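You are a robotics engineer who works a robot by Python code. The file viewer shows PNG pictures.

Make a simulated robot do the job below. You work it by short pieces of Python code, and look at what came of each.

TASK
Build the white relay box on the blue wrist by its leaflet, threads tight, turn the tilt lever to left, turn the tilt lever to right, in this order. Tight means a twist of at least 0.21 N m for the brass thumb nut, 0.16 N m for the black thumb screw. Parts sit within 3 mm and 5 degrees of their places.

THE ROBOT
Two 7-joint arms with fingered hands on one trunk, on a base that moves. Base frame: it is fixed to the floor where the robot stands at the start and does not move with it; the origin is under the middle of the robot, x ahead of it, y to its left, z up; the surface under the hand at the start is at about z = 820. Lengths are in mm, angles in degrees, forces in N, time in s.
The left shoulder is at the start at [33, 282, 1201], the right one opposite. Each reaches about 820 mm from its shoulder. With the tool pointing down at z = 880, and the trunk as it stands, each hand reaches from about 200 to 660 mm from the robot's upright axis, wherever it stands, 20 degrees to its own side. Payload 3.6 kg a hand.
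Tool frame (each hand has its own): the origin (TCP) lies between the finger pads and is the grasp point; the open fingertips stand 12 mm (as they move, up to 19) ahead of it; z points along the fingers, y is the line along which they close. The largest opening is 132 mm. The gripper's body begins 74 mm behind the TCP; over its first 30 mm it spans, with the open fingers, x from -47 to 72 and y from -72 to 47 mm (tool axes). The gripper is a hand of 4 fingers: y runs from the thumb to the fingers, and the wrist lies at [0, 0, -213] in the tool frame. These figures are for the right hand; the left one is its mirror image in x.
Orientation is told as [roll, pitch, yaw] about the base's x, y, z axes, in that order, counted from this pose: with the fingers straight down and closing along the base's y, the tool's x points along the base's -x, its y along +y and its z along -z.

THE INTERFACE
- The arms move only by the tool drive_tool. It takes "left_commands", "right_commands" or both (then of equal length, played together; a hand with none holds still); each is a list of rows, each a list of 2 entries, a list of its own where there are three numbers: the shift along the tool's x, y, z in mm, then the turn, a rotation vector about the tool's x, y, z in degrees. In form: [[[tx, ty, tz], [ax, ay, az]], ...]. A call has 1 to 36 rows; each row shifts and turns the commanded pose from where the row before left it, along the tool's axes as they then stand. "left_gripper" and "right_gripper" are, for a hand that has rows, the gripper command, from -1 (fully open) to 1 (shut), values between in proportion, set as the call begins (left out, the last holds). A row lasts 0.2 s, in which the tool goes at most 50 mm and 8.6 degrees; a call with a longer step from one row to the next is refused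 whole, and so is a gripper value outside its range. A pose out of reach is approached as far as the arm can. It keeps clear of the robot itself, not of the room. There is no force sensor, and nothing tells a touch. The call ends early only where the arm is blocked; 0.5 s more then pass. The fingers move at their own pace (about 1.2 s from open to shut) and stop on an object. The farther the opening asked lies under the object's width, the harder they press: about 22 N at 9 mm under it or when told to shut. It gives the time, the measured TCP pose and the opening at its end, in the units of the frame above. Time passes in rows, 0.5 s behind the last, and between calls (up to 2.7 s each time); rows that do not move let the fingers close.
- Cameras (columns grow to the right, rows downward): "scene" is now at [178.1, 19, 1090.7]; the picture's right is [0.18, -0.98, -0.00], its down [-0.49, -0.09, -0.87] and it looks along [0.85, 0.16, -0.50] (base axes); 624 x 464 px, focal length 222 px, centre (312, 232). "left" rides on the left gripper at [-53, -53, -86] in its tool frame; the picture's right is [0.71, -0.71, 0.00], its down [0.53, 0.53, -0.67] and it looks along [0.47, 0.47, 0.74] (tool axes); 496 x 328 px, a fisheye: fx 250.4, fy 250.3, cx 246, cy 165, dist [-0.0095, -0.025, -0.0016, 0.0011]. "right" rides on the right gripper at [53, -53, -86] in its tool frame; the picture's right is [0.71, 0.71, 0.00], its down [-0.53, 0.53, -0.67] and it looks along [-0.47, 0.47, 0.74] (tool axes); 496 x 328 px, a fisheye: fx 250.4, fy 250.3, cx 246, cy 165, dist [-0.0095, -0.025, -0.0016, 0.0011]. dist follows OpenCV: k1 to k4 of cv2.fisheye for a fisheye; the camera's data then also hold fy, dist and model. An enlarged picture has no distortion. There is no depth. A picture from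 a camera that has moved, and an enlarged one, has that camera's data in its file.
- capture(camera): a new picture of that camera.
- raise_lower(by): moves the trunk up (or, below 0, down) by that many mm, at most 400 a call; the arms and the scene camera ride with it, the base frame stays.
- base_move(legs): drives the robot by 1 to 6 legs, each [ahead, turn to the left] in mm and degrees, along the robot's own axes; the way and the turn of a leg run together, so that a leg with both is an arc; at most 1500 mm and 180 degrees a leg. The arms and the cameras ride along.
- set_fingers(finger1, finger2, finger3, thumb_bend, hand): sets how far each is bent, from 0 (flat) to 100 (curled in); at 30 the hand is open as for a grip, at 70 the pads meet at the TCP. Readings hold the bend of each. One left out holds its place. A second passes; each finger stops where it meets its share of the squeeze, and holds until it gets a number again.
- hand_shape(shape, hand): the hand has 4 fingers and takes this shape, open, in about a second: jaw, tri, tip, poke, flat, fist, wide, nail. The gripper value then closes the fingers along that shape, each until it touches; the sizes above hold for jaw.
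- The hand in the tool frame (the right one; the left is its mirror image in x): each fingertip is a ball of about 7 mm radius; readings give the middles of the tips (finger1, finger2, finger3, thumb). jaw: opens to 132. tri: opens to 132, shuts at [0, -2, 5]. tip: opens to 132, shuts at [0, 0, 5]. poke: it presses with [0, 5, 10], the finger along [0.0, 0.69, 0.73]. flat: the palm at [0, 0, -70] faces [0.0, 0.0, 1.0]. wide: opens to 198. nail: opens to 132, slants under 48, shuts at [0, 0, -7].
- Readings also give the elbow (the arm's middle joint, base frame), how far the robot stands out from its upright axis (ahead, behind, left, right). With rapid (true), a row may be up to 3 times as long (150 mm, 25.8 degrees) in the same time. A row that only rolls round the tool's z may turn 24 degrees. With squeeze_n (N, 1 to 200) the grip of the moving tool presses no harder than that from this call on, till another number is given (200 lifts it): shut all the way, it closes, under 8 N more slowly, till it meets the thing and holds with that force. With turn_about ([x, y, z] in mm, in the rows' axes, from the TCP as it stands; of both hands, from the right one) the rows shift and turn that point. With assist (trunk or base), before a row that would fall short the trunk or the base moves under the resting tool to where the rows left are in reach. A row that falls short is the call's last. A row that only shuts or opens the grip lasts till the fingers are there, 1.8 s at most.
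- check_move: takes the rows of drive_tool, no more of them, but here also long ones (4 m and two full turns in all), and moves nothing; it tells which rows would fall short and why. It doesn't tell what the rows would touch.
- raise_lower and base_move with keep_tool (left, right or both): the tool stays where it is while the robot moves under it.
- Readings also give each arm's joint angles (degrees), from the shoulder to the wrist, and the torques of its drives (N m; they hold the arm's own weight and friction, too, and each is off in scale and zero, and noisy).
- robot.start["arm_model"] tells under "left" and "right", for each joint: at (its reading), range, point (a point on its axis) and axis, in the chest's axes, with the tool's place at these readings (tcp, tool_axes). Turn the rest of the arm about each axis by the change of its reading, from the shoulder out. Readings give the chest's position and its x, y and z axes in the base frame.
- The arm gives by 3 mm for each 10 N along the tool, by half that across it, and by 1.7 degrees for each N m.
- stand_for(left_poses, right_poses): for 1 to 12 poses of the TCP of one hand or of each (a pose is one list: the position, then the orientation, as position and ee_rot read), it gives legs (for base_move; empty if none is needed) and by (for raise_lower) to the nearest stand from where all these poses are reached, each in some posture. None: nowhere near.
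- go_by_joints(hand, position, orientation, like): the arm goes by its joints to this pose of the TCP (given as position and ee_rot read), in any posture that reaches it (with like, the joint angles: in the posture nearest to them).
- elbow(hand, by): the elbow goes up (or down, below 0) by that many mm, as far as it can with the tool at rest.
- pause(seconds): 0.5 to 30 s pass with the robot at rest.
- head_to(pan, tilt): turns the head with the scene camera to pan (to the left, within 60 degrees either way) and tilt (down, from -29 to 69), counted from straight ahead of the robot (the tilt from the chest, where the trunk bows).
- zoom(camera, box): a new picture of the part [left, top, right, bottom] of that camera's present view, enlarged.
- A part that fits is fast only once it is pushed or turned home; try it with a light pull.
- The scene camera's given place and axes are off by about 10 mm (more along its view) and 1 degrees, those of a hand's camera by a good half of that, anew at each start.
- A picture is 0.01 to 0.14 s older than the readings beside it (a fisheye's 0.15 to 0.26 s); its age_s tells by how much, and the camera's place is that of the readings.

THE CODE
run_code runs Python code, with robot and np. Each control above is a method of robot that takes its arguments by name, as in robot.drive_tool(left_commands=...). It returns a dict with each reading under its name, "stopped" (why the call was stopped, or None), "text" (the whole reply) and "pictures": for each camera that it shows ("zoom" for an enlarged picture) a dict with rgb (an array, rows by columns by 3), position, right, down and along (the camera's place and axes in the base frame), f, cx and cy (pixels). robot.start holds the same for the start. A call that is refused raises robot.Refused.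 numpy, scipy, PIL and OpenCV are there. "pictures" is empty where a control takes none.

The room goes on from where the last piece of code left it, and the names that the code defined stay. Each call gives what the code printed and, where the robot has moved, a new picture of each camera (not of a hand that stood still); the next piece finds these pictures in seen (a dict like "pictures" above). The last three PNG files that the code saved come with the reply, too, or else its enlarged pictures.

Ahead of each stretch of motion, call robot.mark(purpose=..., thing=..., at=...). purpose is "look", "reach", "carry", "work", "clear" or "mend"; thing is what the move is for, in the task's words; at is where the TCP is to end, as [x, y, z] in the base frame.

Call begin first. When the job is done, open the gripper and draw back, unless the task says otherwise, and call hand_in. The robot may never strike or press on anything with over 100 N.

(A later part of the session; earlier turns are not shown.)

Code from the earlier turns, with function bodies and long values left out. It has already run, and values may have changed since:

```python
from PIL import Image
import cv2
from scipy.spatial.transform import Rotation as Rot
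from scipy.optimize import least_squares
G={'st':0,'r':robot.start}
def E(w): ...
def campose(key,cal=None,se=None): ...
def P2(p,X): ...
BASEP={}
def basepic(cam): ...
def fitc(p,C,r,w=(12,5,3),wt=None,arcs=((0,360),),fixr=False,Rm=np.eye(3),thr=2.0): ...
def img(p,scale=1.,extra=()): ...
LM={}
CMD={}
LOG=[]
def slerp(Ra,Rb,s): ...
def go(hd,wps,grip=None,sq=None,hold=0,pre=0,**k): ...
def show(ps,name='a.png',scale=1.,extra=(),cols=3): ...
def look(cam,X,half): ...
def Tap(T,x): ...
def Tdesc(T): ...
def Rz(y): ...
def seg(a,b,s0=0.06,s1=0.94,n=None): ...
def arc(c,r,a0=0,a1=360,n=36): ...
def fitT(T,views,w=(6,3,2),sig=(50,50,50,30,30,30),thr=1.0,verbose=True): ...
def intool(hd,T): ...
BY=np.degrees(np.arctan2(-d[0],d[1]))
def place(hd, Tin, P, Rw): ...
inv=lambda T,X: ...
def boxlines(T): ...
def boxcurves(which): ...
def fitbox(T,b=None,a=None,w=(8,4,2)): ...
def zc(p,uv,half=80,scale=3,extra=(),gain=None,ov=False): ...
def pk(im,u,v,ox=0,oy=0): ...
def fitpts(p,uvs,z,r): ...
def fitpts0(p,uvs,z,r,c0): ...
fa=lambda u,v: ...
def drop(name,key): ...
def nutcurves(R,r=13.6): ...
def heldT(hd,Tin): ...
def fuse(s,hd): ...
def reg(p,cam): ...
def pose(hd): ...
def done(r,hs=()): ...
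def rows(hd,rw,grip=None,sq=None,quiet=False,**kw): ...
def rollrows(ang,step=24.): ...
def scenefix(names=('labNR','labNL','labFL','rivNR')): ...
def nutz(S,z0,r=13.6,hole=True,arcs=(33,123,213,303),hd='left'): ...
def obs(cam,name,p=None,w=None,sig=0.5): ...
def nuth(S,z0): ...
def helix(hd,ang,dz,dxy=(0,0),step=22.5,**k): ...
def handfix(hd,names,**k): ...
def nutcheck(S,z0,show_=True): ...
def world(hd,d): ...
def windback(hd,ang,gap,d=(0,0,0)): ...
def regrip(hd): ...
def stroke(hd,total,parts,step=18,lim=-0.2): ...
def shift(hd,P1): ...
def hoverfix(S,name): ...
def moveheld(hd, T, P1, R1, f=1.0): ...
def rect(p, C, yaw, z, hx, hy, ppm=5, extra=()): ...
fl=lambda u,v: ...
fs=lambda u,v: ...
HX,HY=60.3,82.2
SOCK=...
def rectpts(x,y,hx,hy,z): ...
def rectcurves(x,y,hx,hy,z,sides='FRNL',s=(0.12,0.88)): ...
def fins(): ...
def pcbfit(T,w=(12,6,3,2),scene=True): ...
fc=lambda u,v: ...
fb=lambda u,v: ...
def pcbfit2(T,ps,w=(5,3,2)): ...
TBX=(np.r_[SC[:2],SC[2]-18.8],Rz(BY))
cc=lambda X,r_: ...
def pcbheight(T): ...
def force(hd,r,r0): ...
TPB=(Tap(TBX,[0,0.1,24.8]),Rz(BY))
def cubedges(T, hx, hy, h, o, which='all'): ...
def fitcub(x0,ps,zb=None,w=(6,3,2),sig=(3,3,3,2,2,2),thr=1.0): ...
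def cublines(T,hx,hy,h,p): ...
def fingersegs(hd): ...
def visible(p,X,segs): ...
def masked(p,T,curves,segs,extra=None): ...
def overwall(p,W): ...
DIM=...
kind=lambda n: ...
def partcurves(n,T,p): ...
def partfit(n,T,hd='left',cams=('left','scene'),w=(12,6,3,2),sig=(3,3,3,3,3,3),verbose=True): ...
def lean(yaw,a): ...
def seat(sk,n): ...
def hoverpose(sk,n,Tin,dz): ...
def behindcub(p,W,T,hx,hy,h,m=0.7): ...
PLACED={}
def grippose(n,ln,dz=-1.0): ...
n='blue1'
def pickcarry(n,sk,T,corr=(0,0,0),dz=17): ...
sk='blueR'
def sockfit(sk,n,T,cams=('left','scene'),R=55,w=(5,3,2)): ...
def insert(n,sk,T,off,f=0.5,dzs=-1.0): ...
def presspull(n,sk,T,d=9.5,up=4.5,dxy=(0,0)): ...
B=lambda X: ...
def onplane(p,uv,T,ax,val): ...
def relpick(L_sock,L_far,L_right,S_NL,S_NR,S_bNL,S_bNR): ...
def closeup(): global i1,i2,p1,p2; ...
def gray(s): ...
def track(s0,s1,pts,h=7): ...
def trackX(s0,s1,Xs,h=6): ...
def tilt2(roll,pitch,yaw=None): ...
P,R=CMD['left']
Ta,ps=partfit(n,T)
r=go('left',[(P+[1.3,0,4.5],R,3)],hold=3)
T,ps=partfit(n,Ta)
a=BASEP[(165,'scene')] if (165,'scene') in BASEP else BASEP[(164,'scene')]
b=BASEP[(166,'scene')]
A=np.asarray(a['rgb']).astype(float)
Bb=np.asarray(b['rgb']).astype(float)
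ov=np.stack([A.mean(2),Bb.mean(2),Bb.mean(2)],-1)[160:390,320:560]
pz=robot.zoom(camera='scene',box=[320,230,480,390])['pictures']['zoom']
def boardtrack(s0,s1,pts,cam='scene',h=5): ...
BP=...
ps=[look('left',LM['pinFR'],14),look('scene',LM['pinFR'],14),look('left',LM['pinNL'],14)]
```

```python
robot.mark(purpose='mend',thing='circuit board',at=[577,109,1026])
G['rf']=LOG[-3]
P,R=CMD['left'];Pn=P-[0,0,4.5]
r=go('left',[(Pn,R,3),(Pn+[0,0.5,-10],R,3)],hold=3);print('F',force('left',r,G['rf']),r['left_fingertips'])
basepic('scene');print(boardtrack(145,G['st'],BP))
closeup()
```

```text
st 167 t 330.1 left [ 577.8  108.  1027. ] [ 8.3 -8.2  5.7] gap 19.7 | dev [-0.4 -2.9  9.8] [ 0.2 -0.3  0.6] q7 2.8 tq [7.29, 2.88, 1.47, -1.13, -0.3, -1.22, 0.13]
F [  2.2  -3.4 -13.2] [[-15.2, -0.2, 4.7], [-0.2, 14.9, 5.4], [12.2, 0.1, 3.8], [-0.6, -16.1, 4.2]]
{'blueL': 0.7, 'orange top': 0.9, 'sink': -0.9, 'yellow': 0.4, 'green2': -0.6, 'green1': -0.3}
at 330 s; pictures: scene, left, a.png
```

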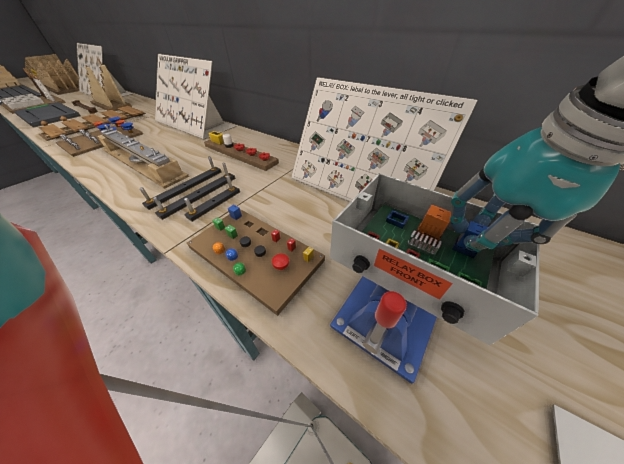

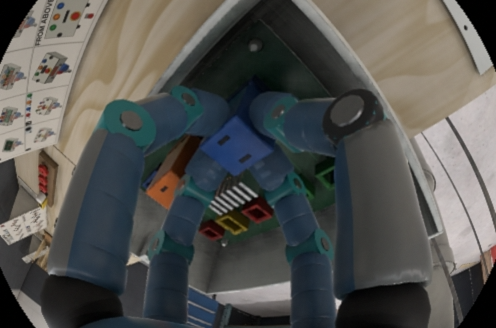

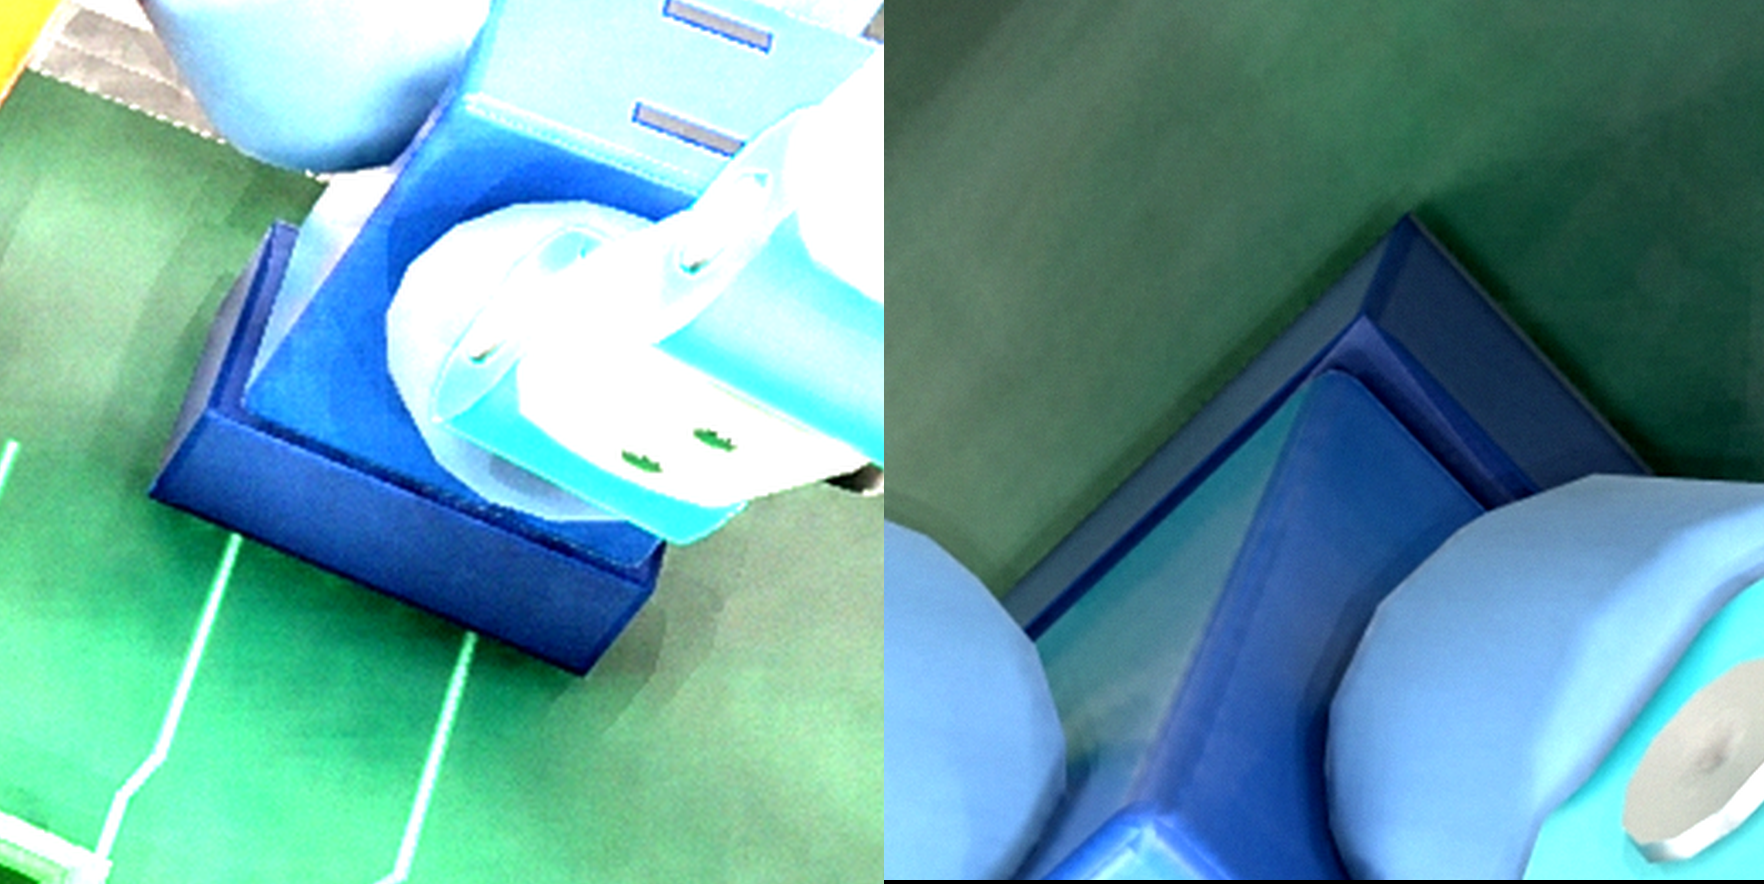

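```python
P,R=CMD['left']
r=go('left',[(P+[0.5,0.8,-4],R,2)],hold=2);print('F',force('left',r,G['rf']))
r=go('left',[(Pn+[0.3,0,1.2],R,5)],hold=3);print('F',force('left',r,G['rf']),r['left_fingertips'])
basepic('scene');print(boardtrack(145,G['st'],BP))
closeup()
```

```text
st 168 t 331.4 left [ 577.2  107.7 1027.3] [ 8.5 -8.3  5.6] gap 19.9 | dev [-1.6 -4.  14.1] [ 0.5 -0.4  0.5] q7 2.6 tq [5.03, 2.32, 0.42, -1.11, -0.36, -1.86, 0.14]
F [  3.8  -4.8 -20.2]
st 169 t 333.1 left [ 578.7  107.7 1030.4] [ 8.2 -7.8  5.7] gap 19.8 | dev [ 0.1 -2.8  2. ] [0.1 0.1 0.6] q7 2.4 tq [13.11, 7.52, 4.22, -2.36, -0.73, 0.12, 0.09]
F [2.4 1.  3.7] [[-15.2, -0.2, 4.7], [-0.2, 14.9, 5.4], [12.2, 0.1, 3.8], [-0.6, -16.1, 4.2]]
{'blueL': 2.5, 'orange top': 3.3, 'sink': 2.5, 'yellow': 0.8, 'green2': -3.8, 'green1': -1.6}
at 333 s; pictures: scene, left, a.png
```

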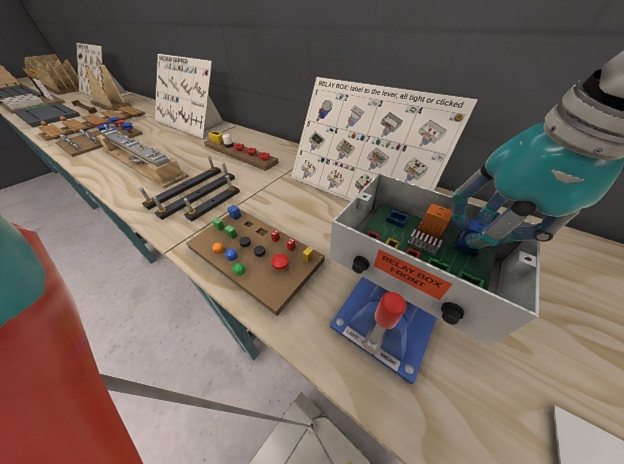

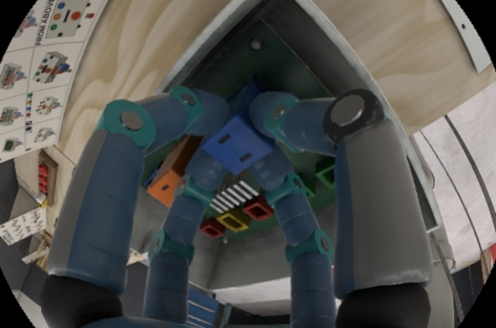

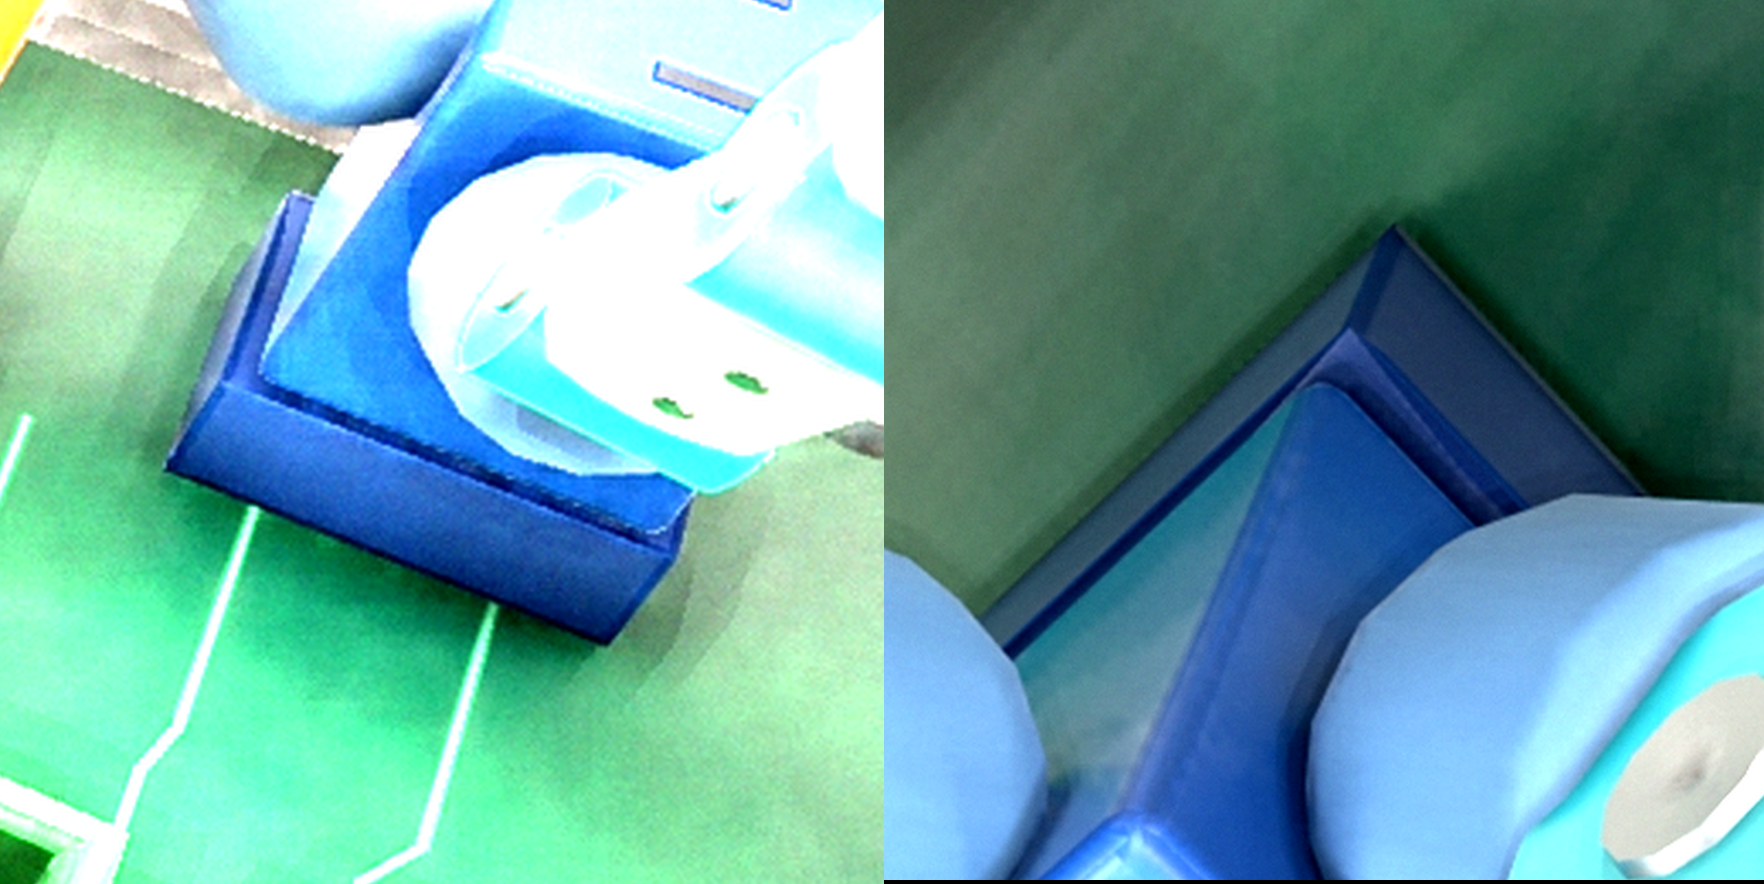

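```python
for l in LOG:
    if 240<l['time_s']<266: print(l['time_s'],l['left_position'],l['left_ee_rot'],l['left_finger_gap'],l['left_bend'],l['left_joint torques'])
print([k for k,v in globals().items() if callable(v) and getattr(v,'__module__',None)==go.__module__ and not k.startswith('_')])
print(inv(TPB,LM['pinFR']),inv(TPB,LM['pinNL']))
p=look('left',LM['pinNL'],8);p2=look('left',LM['pinFR'],8);show([zc(p,P2(p,LM['pinNL']),120,3.5,gain=(1,99)),zc(p2,P2(p2,LM['pinFR']),120,3.5,gain=(1,99))])
```

```text
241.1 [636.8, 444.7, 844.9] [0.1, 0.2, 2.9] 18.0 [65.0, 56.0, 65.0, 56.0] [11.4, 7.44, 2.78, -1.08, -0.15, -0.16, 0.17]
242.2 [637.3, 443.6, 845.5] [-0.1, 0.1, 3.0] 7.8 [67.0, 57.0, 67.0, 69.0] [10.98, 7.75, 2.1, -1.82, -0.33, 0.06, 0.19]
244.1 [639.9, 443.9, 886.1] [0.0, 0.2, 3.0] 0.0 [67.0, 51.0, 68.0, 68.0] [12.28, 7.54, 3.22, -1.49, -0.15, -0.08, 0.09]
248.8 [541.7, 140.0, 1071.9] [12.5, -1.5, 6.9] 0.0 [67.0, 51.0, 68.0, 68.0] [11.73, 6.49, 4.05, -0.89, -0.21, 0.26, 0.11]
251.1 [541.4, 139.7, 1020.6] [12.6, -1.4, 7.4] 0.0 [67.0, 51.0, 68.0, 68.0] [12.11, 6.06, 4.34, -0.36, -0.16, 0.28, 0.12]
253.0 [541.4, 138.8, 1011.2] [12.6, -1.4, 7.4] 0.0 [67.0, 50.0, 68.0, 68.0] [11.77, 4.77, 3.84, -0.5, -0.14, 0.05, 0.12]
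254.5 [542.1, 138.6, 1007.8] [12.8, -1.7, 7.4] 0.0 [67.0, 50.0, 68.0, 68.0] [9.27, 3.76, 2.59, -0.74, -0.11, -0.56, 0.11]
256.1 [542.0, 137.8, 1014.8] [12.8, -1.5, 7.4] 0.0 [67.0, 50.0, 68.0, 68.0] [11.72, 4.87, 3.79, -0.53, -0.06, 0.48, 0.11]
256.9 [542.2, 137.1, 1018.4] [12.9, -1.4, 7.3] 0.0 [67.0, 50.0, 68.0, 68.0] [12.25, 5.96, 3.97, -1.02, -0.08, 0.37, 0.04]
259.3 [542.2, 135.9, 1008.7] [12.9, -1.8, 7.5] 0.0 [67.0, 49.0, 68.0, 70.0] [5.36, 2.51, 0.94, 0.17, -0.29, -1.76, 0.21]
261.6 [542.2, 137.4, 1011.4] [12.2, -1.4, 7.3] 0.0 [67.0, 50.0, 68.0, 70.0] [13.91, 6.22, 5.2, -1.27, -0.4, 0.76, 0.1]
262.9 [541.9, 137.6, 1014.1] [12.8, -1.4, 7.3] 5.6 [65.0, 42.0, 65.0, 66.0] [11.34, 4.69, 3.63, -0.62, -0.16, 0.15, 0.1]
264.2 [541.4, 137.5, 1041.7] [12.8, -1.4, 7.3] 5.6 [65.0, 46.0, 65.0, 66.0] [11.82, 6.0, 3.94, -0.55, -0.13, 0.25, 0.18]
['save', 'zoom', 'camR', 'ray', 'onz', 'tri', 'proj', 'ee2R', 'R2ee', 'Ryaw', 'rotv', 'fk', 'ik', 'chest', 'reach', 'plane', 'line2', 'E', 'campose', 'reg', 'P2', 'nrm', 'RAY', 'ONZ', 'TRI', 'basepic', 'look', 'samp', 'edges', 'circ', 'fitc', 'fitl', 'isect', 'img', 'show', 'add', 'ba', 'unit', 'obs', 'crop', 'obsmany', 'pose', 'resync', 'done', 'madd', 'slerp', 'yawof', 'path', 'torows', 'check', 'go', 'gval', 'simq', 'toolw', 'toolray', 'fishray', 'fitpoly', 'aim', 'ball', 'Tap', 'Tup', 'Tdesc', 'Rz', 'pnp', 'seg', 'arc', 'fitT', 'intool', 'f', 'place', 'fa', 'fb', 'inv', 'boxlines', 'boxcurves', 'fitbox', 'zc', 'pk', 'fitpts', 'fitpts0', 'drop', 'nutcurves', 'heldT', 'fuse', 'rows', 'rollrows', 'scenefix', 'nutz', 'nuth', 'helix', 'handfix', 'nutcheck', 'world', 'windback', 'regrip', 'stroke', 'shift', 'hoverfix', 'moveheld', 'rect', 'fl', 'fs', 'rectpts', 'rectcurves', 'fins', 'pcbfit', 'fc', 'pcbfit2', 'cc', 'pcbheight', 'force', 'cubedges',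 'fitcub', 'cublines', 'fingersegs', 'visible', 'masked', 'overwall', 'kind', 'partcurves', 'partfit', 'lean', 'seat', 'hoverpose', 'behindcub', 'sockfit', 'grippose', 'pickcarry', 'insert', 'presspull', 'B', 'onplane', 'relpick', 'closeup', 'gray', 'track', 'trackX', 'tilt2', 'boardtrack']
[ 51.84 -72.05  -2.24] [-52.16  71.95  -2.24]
at 333 s; pictures: a.png
```

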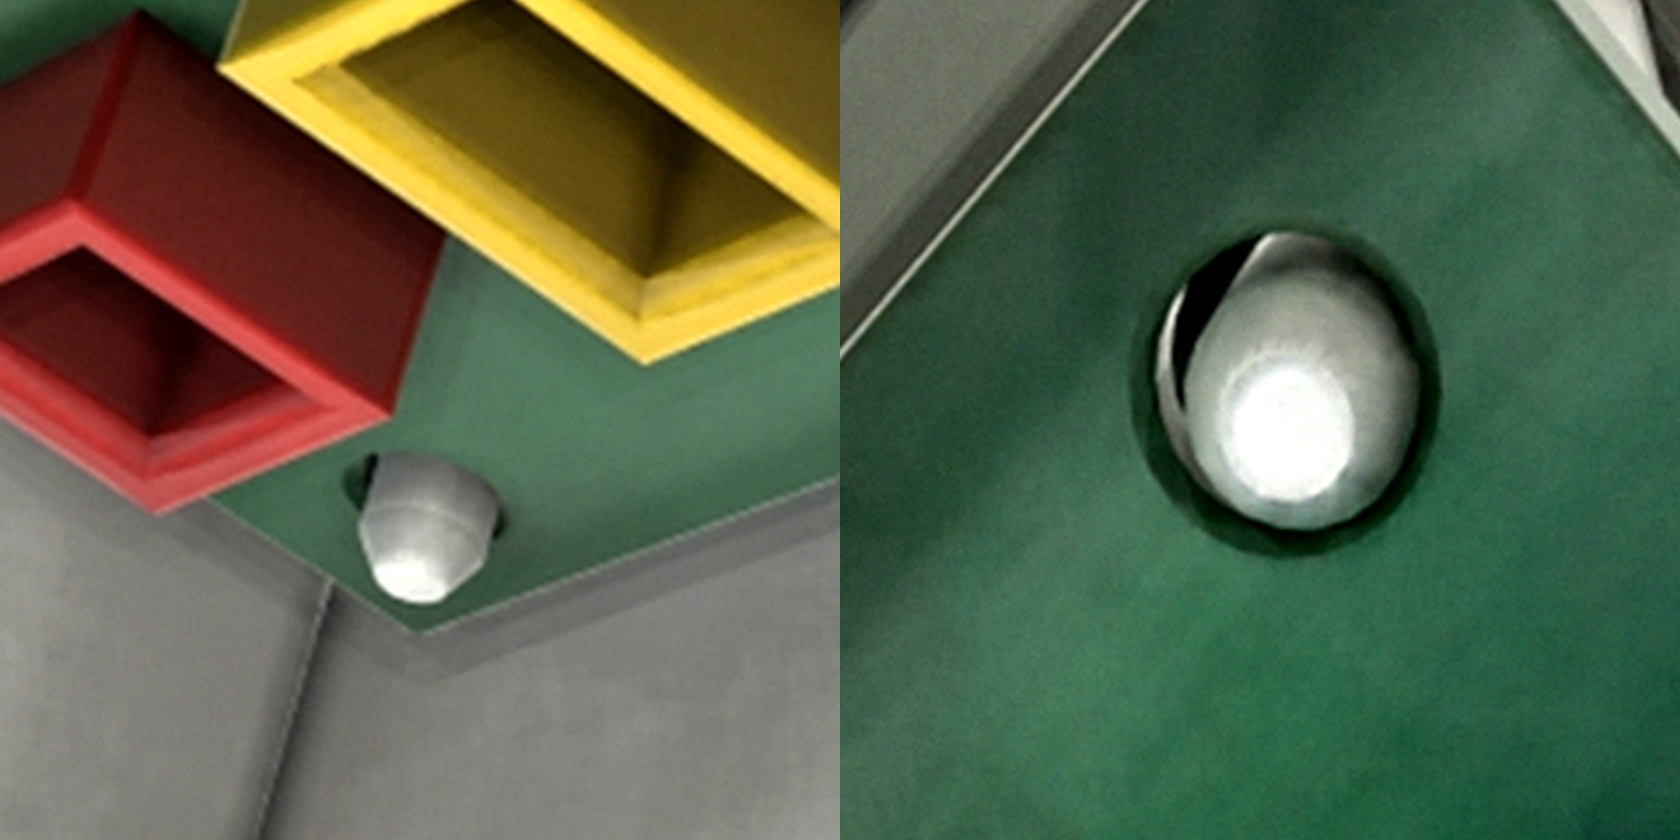

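```python
def boardfit(T,w=(10,5,2),sig=(2,2,4,3,3,1),relays=True):
    segs=fingersegs('left')
    blocks=[((Tap(T,[-1.9,0,20.3]),T[1]),7,18,19.8)]+[((Tap(T,[*SOCK[k][:2],9.5+DIM[kind(m)][2]]),T[1]),)+DIM[kind(m)] for k,m in PLACED.items()]+[((Tap(T,[*s[:2],9.5]),T[1]),s[2]-1,s[3]-1,9) for s in SOCK.values()]
    def ex(p,W):
        ok=overwall(p,W)
        for b in blocks: ok&=~behindcub(p,W,*b,m=0.3)
        return ok
    E4=[seg([HX,HY,.5],[HX,-HY,.5],.01,.99,60),seg([HX,-HY,.5],[-HX,-HY,.5],.01,.99,50),seg([-HX,-HY,.5],[-HX,HY,.5],.01,.99,60),seg([-HX,HY,.5],[HX,HY,.5],.01,.99,50)]
    holes=[arc([-52.1,72.05,.5],3.55,n=24),arc([52.1,-72.05,.5],3.55,n=24)]
    views=[]
    for c,X,h in(('left',[45,-65,0],35),('left',[-40,50,3],45),('left',[-35,-55,3],35),('scene',[35,50,3],40),('scene',[15,-60,3],40)):
        try: p=look(c,Tap(T,X),h)
        except ValueError: continue
        oc=inv(T,campose(p['key'])[1]);cv=E4+holes
        for k,(x_,y_,a,b) in SOCK.items():
            if k in PLACED: continue
            for s,f in zip('FRNL',(oc[0]>x_+a,oc[1]<y_-b,oc[0]<x_-a,oc[1]>y_+b)): cv=cv+rectcurves(x_,y_,a,b,0.5 if f else 9.5,sides=s,s=(0.1,0.9))
        m=masked(p,T,cv,segs,ex)
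        if m: views.append((p,m))
    T=fitT(T,views,w=w,sig=sig,thr=0.3,verbose=False)
    print('board',inv(TPB,T[0]),np.round(np.degrees(Rot.from_matrix(TPB[1].T@T[1]).as_rotvec()),2),'NL',np.round(inv(TPB,Tap(T,[-52.1,72.05,0]))-[-52.1,72.05,0],1),'FR',np.round(inv(TPB,Tap(T,[52.1,-72.05,0]))-[52.1,-72.05,0],1))
    return T,[v[0] for v in views]
PLACED['blueR']='blue1'
Tb,pv=boardfit((TPB[0]+[0,0,1.5],TPB[1]@E([0,-1.5,0])))
show(pv,'a.png',1.0,cols=3)
```

```text
board [-0.42 -0.69  2.17] [-0.02 -1.49  0.35] NL [-0.8 -1.   0.8] FR [-0.  -0.4  3.6]
at 333 s; pictures: a.png
```

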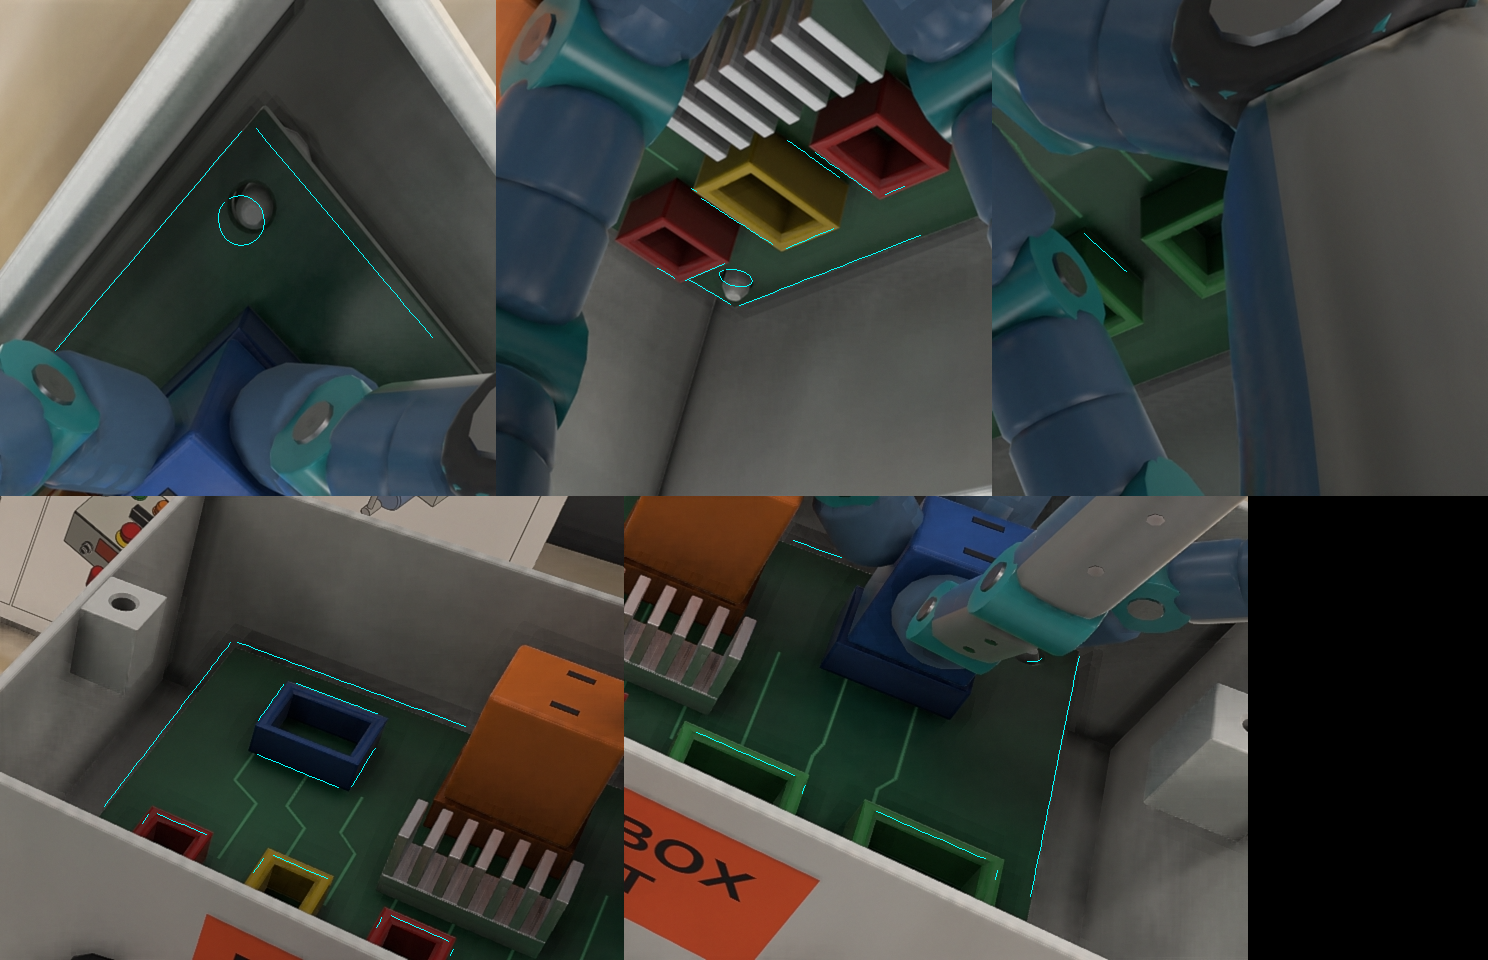

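```python
for ro in(-0.8,-1.6):
    Tb,pv=boardfit((TPB[0]+[0,-1,1.5],TPB[1]@E([ro,-1.3,0])),w=(16,8,3,2))
pins=[np.array([LM[k],LM[k]+[0,0,9]]) for k in('pinFR','pinNL')]
show(pv,'a.png',1.0,cols=3,extra=pins+[LM['lugR'],LM['lugL']])
```

```text
board [ 1.16 -1.12  1.42] [-0.13  0.55  0.35] NL [ 0.7 -1.4  1.8] FR [ 1.6 -0.8  1.1]
board [ 1.17 -1.12  1.41] [-0.14  0.57  0.34] NL [ 0.7 -1.4  1.8] FR [ 1.6 -0.8  1.1]
at 333 s; pictures: a.png
```

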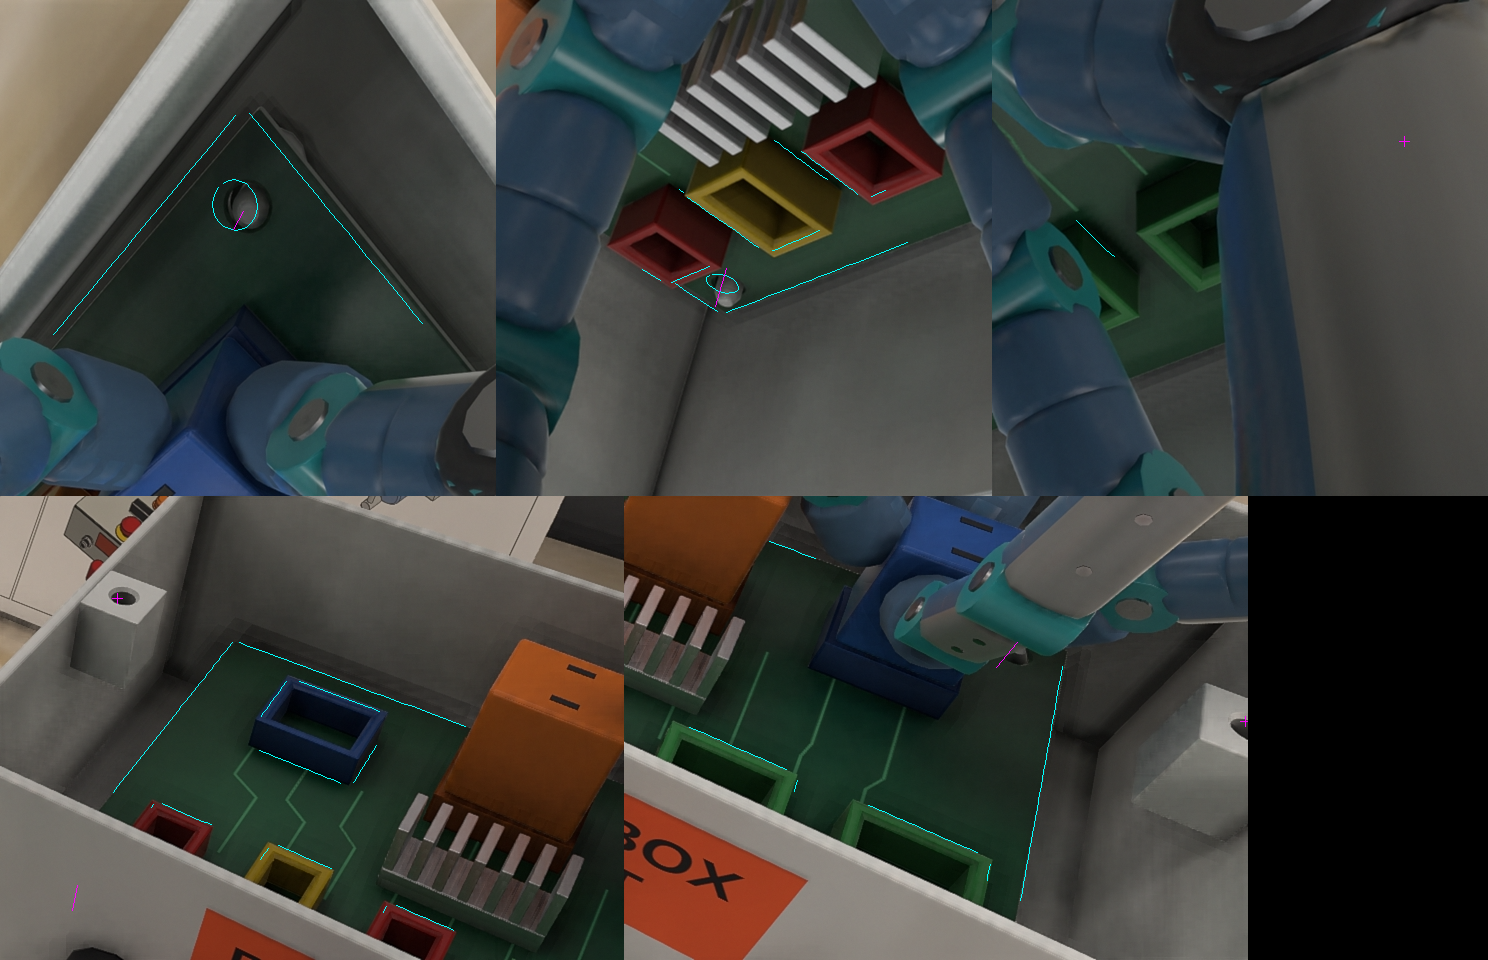

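```python
TBX0=(TBX[0].copy(),TBX[1].copy());TPB0=(TPB[0].copy(),TPB[1].copy());PIV=Tap(TBX0,[0,0,895-TBX0[0][2]])
def settilt(a):
    global TBX,TPB
    D=Rz(BY)@E([a,0,0])@Rz(-BY);TBX=(PIV+D@(TBX0[0]-PIV),D@TBX0[1]);TPB=(PIV+D@(TPB0[0]-PIV),D@TPB0[1]);G['tilt']=a
def meastilt():
    scenefix();out=[];ps=[]
    for k in('lugL','lugR'):
        a=G.get('tilt',0);f=lambda a:PIV+Rz(BY)@E([a,0,0])@Rz(-BY)@(LM[k]-PIV)
        try: p=look('scene',f(a),12)
        except ValueError: continue
        r=fitc(p,f(a),4.0,w=(12,5,3),thr=0.8)
        if r is None or r['q']<0.4: continue
        s=least_squares(lambda z:P2(p,f(z[0]))-r['uv'],[a]);out.append(s.x[0]);ps.append(p);print(k,round(s.x[0],2),np.round(s.fun,1),r['q'])
    if out: settilt(float(np.mean(out)))
    return ps
print(rectpts(0,0,2,1,0))
ps=meastilt()
CW={'blue':(0,0.7,-1),'red':(-1,0.7,0),'yellow':(-1,0,0.3),'green':(0.3,-1,0.3),'orange':(-1,0.7,0)}
def skind(k): return k.rstrip('12LR')
def boardfit(T,w=(14,6,3,2),sig=(2,2,4,3,3,1)):
    segs=fingersegs('left')
    blocks=[((Tap(T,[-1.9,0,20.3]),T[1]),7,18,19.8)]+[((Tap(T,[*SOCK[k][:2],9.5+DIM[kind(m)][2]]),T[1]),)+DIM[kind(m)] for k,m in PLACED.items()]+[((Tap(T,[*s[:2],9.5]),T[1]),s[2]-1,s[3]-1,9) for s in SOCK.values()]
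    def ex(p,W):
        ok=overwall(p,W)
        for b in blocks: ok&=~behindcub(p,W,*b,m=0.3)
        return ok
    E4=[c+((.6,-1,.4),) for c in(seg([HX,HY,.5],[HX,-HY,.5],.01,.99,60),seg([HX,-HY,.5],[-HX,-HY,.5],.01,.99,50),seg([-HX,-HY,.5],[-HX,HY,.5],.01,.99,60),seg([-HX,HY,.5],[HX,HY,.5],.01,.99,50))]
    views=[]
    for c,X,h in(('left',[45,-65,0],35),('left',[-40,50,3],45),('left',[-35,-55,3],35),('scene',[35,50,3],40),('scene',[15,-60,3],40)):
        try: p=look(c,Tap(T,X),h)
        except ValueError: continue
        oc=inv(T,campose(p['key'])[1]);cv=list(E4)
        for k,(x_,y_,a,b) in SOCK.items():
            if k in PLACED: continue
            for s,f in zip('FRNL',(oc[0]>x_+a,oc[1]<y_-b,oc[0]<x_-a,oc[1]>y_+b)):
                if not(f and skind(k)=='green'): cv+=[q+(CW[skind(k)],) for q in rectcurves(x_,y_,a,b,0.5 if f else 9.5,sides=s,s=(0.1,0.9))]
        m=masked(p,T,cv,segs,ex)
        if m: views.append((p,m))
    T=fitT(T,views,w=w,sig=sig,thr=0.15,verbose=False)
    print('board',inv(TPB,T[0]),np.round(np.degrees(Rot.from_matrix(TPB[1].T@T[1]).as_rotvec()),2),'NL',np.round(inv(TPB,Tap(T,[-52.1,72.05,0]))-[-52.1,72.05,0],1),'FR',np.round(inv(TPB,Tap(T,[52.1,-72.05,0]))-[52.1,-72.05,0],1))
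    return T,[v[0] for v in views]
Tb,pv=boardfit((TPB[0]+[0,0,1.5],TPB[1]@E([-0.8,-1.0,0])))
pins=[Tap(TPB,[[52*s,-72*s,-2],[52*s,-72*s,7]]) for s in(1,-1)]
show(pv+ps[:1],'a.png',1.0,cols=3,extra=pins)
```

```text
[[ 2.  1.  0.]
 [ 2. -1.  0.]
 [-2. -1.  0.]
 [-2.  1.  0.]
 [ 2.  1.  0.]]
lugL 0.58 [-0.1 -0.7] 1.0
lugR 0.6 [-1.2  1.1] 0.79
board [ 1.02 -0.3   1.57] [-0.71  0.51  0.36] NL [ 0.6 -0.6  1.1] FR [1.5 0.  2. ]
at 333 s; pictures: a.png
```

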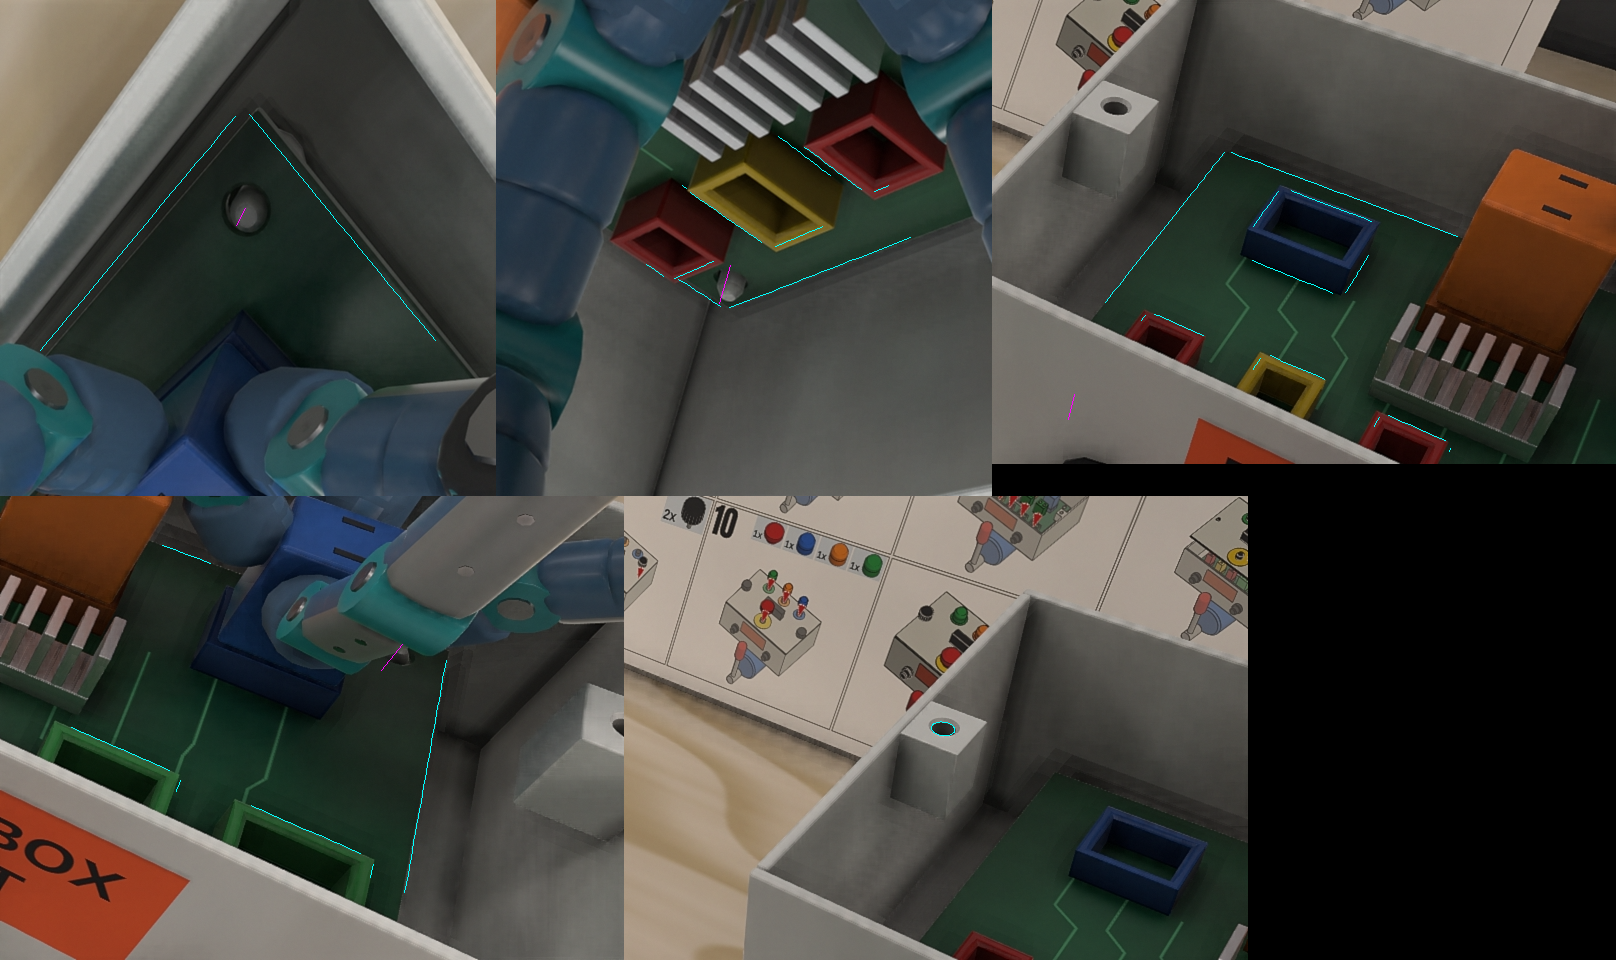

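```python
P,R=CMD['left'];Pm=pose('left')[0];piv=Tap(TPB,[30.9,-48.3,2.5]);D=Rz(BY)@E([0.8,1.2,0])@Rz(-BY)
G['seatcmd']=(Pn.copy(),R.copy())
P1=P+(piv+D@(Pm-piv))-Pm+[0,0,8];print(P1-P)
r=go('left',[(P1,D@R,2.5)],hold=3);print('F',force('left',r,G['rf']))
Tb,pv=boardfit((TPB[0]+[0,0,9.5],TPB[1]@E([-0.5,-1.0,0])))
def pinviews():
    out=[]
    for s in(1,-1):
        X=Tap(TPB,[52*s,-72*s,6]);p=look('left',X,9);out.append(zc(p,P2(p,X),130,3.0,gain=(1,99.5)))
    return out
show(pinviews(),'b.png');show(pv,'a.png',1.0,cols=3,extra=pins)
```

```text
[ 0.83 -0.42  7.98]
st 170 t 334.8 left [ 580.   109.7 1037.9] [ 9.1 -6.9  5.7] gap 19.8 | dev [ 0.6 -0.4  1.5] [ 0.2 -0.1  0.6] q7 0.7 tq [13.52, 5.85, 4.77, -2.06, -0.72, -0.77, 0.11]
F [ 2.8 -2.8  2.3]
board [0.19 0.95 9.13] [-0.69 -0.45  1.13] NL [-1.2 -0.1  7.9] FR [ 1.6  2.  10.4]
at 335 s; pictures: scene, left, b.png, a.png
```

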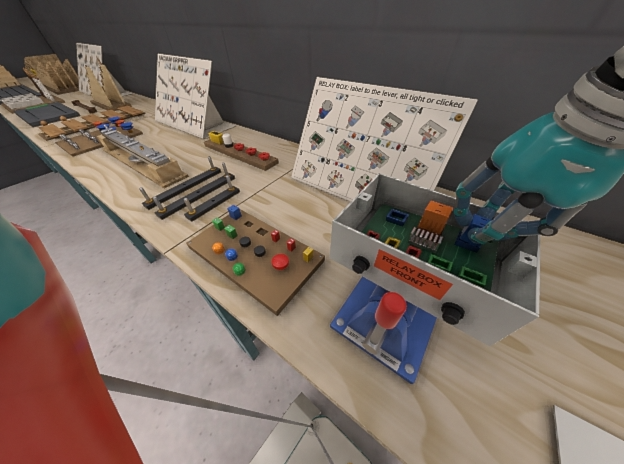

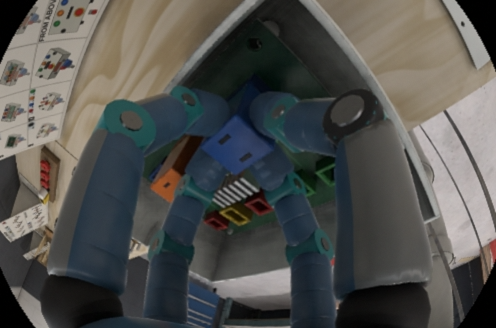

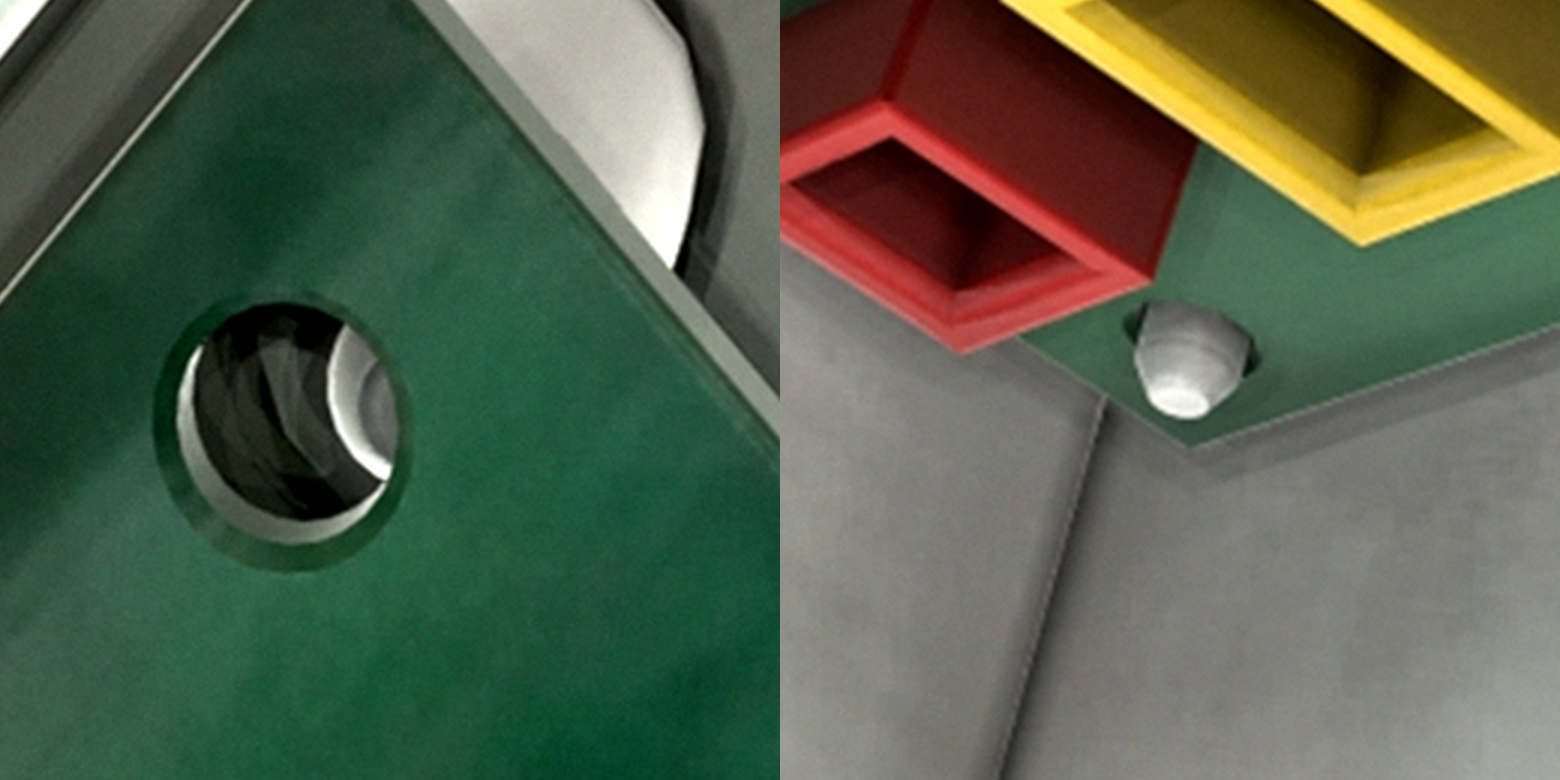

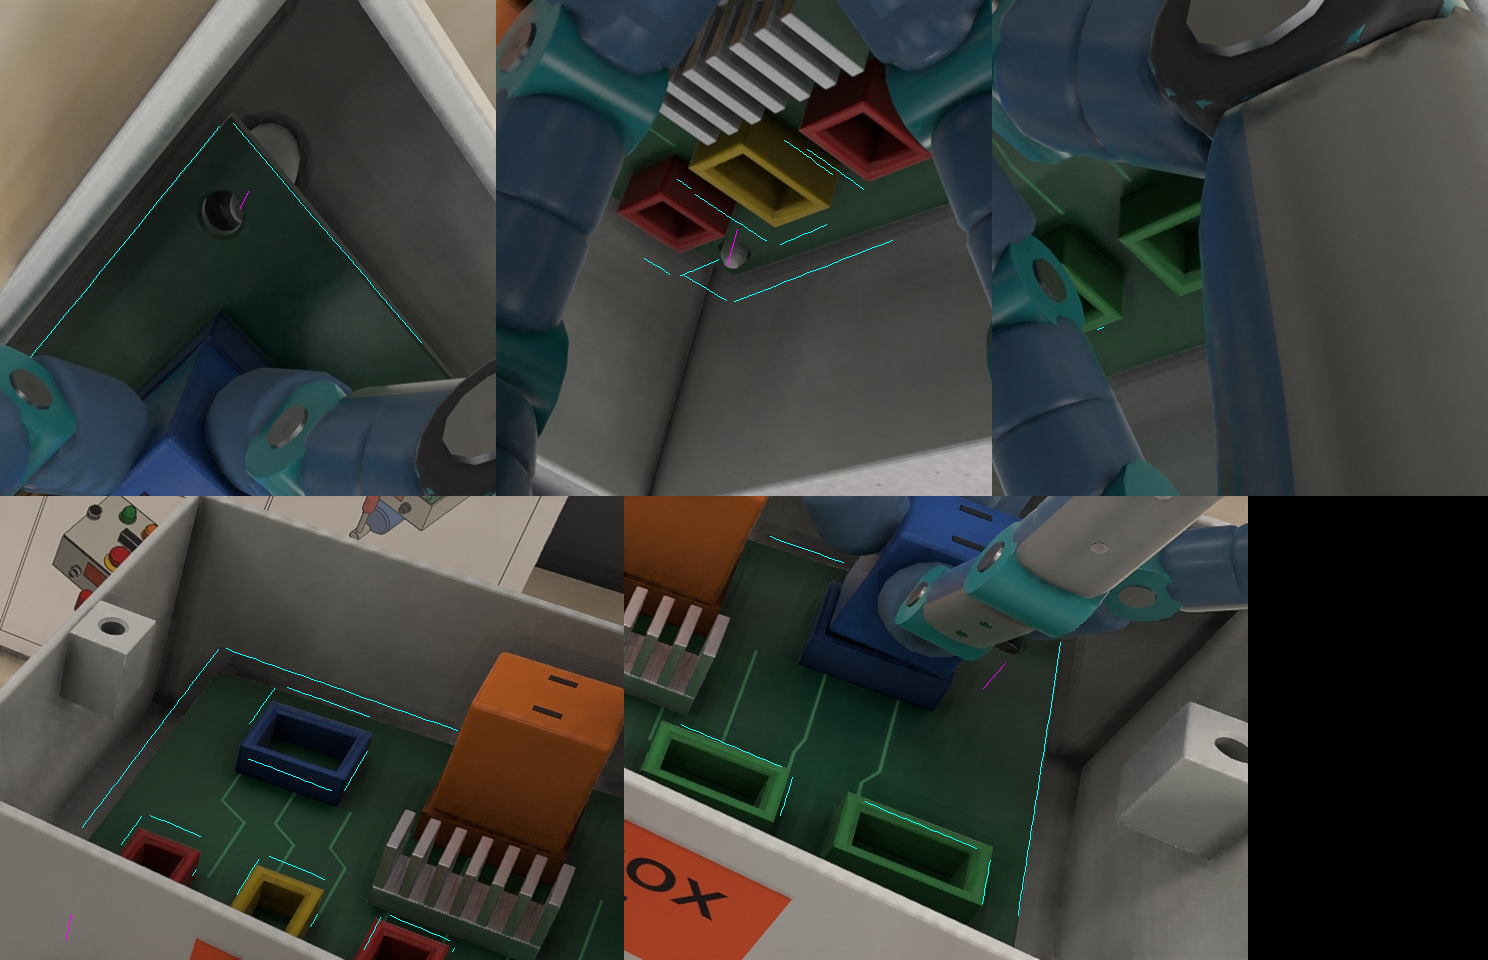

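```python
P,R=CMD['left'];Pn,Rn=G['seatcmd']
r=go('left',[(P+[-1.3,-0.9,-1.5],slerp(R,Rn,0.3),1.2)],hold=3);print('F',force('left',r,G['rf']))
show(pinviews(),'b.png');closeup()
```

```text
st 171 t 335.9 left [ 579.9  108.2 1036.3] [ 9.  -6.9  5.6] gap 19.8 | dev [ 1.8 -1.   1.4] [0.4 0.2 0.6] q7 0.9 tq [12.82, 5.2, 4.5, -1.34, -0.49, -0.55, 0.15]
F [ 1.2 -2.2  1.9]
at 336 s; pictures: scene, b.png, a.png
```

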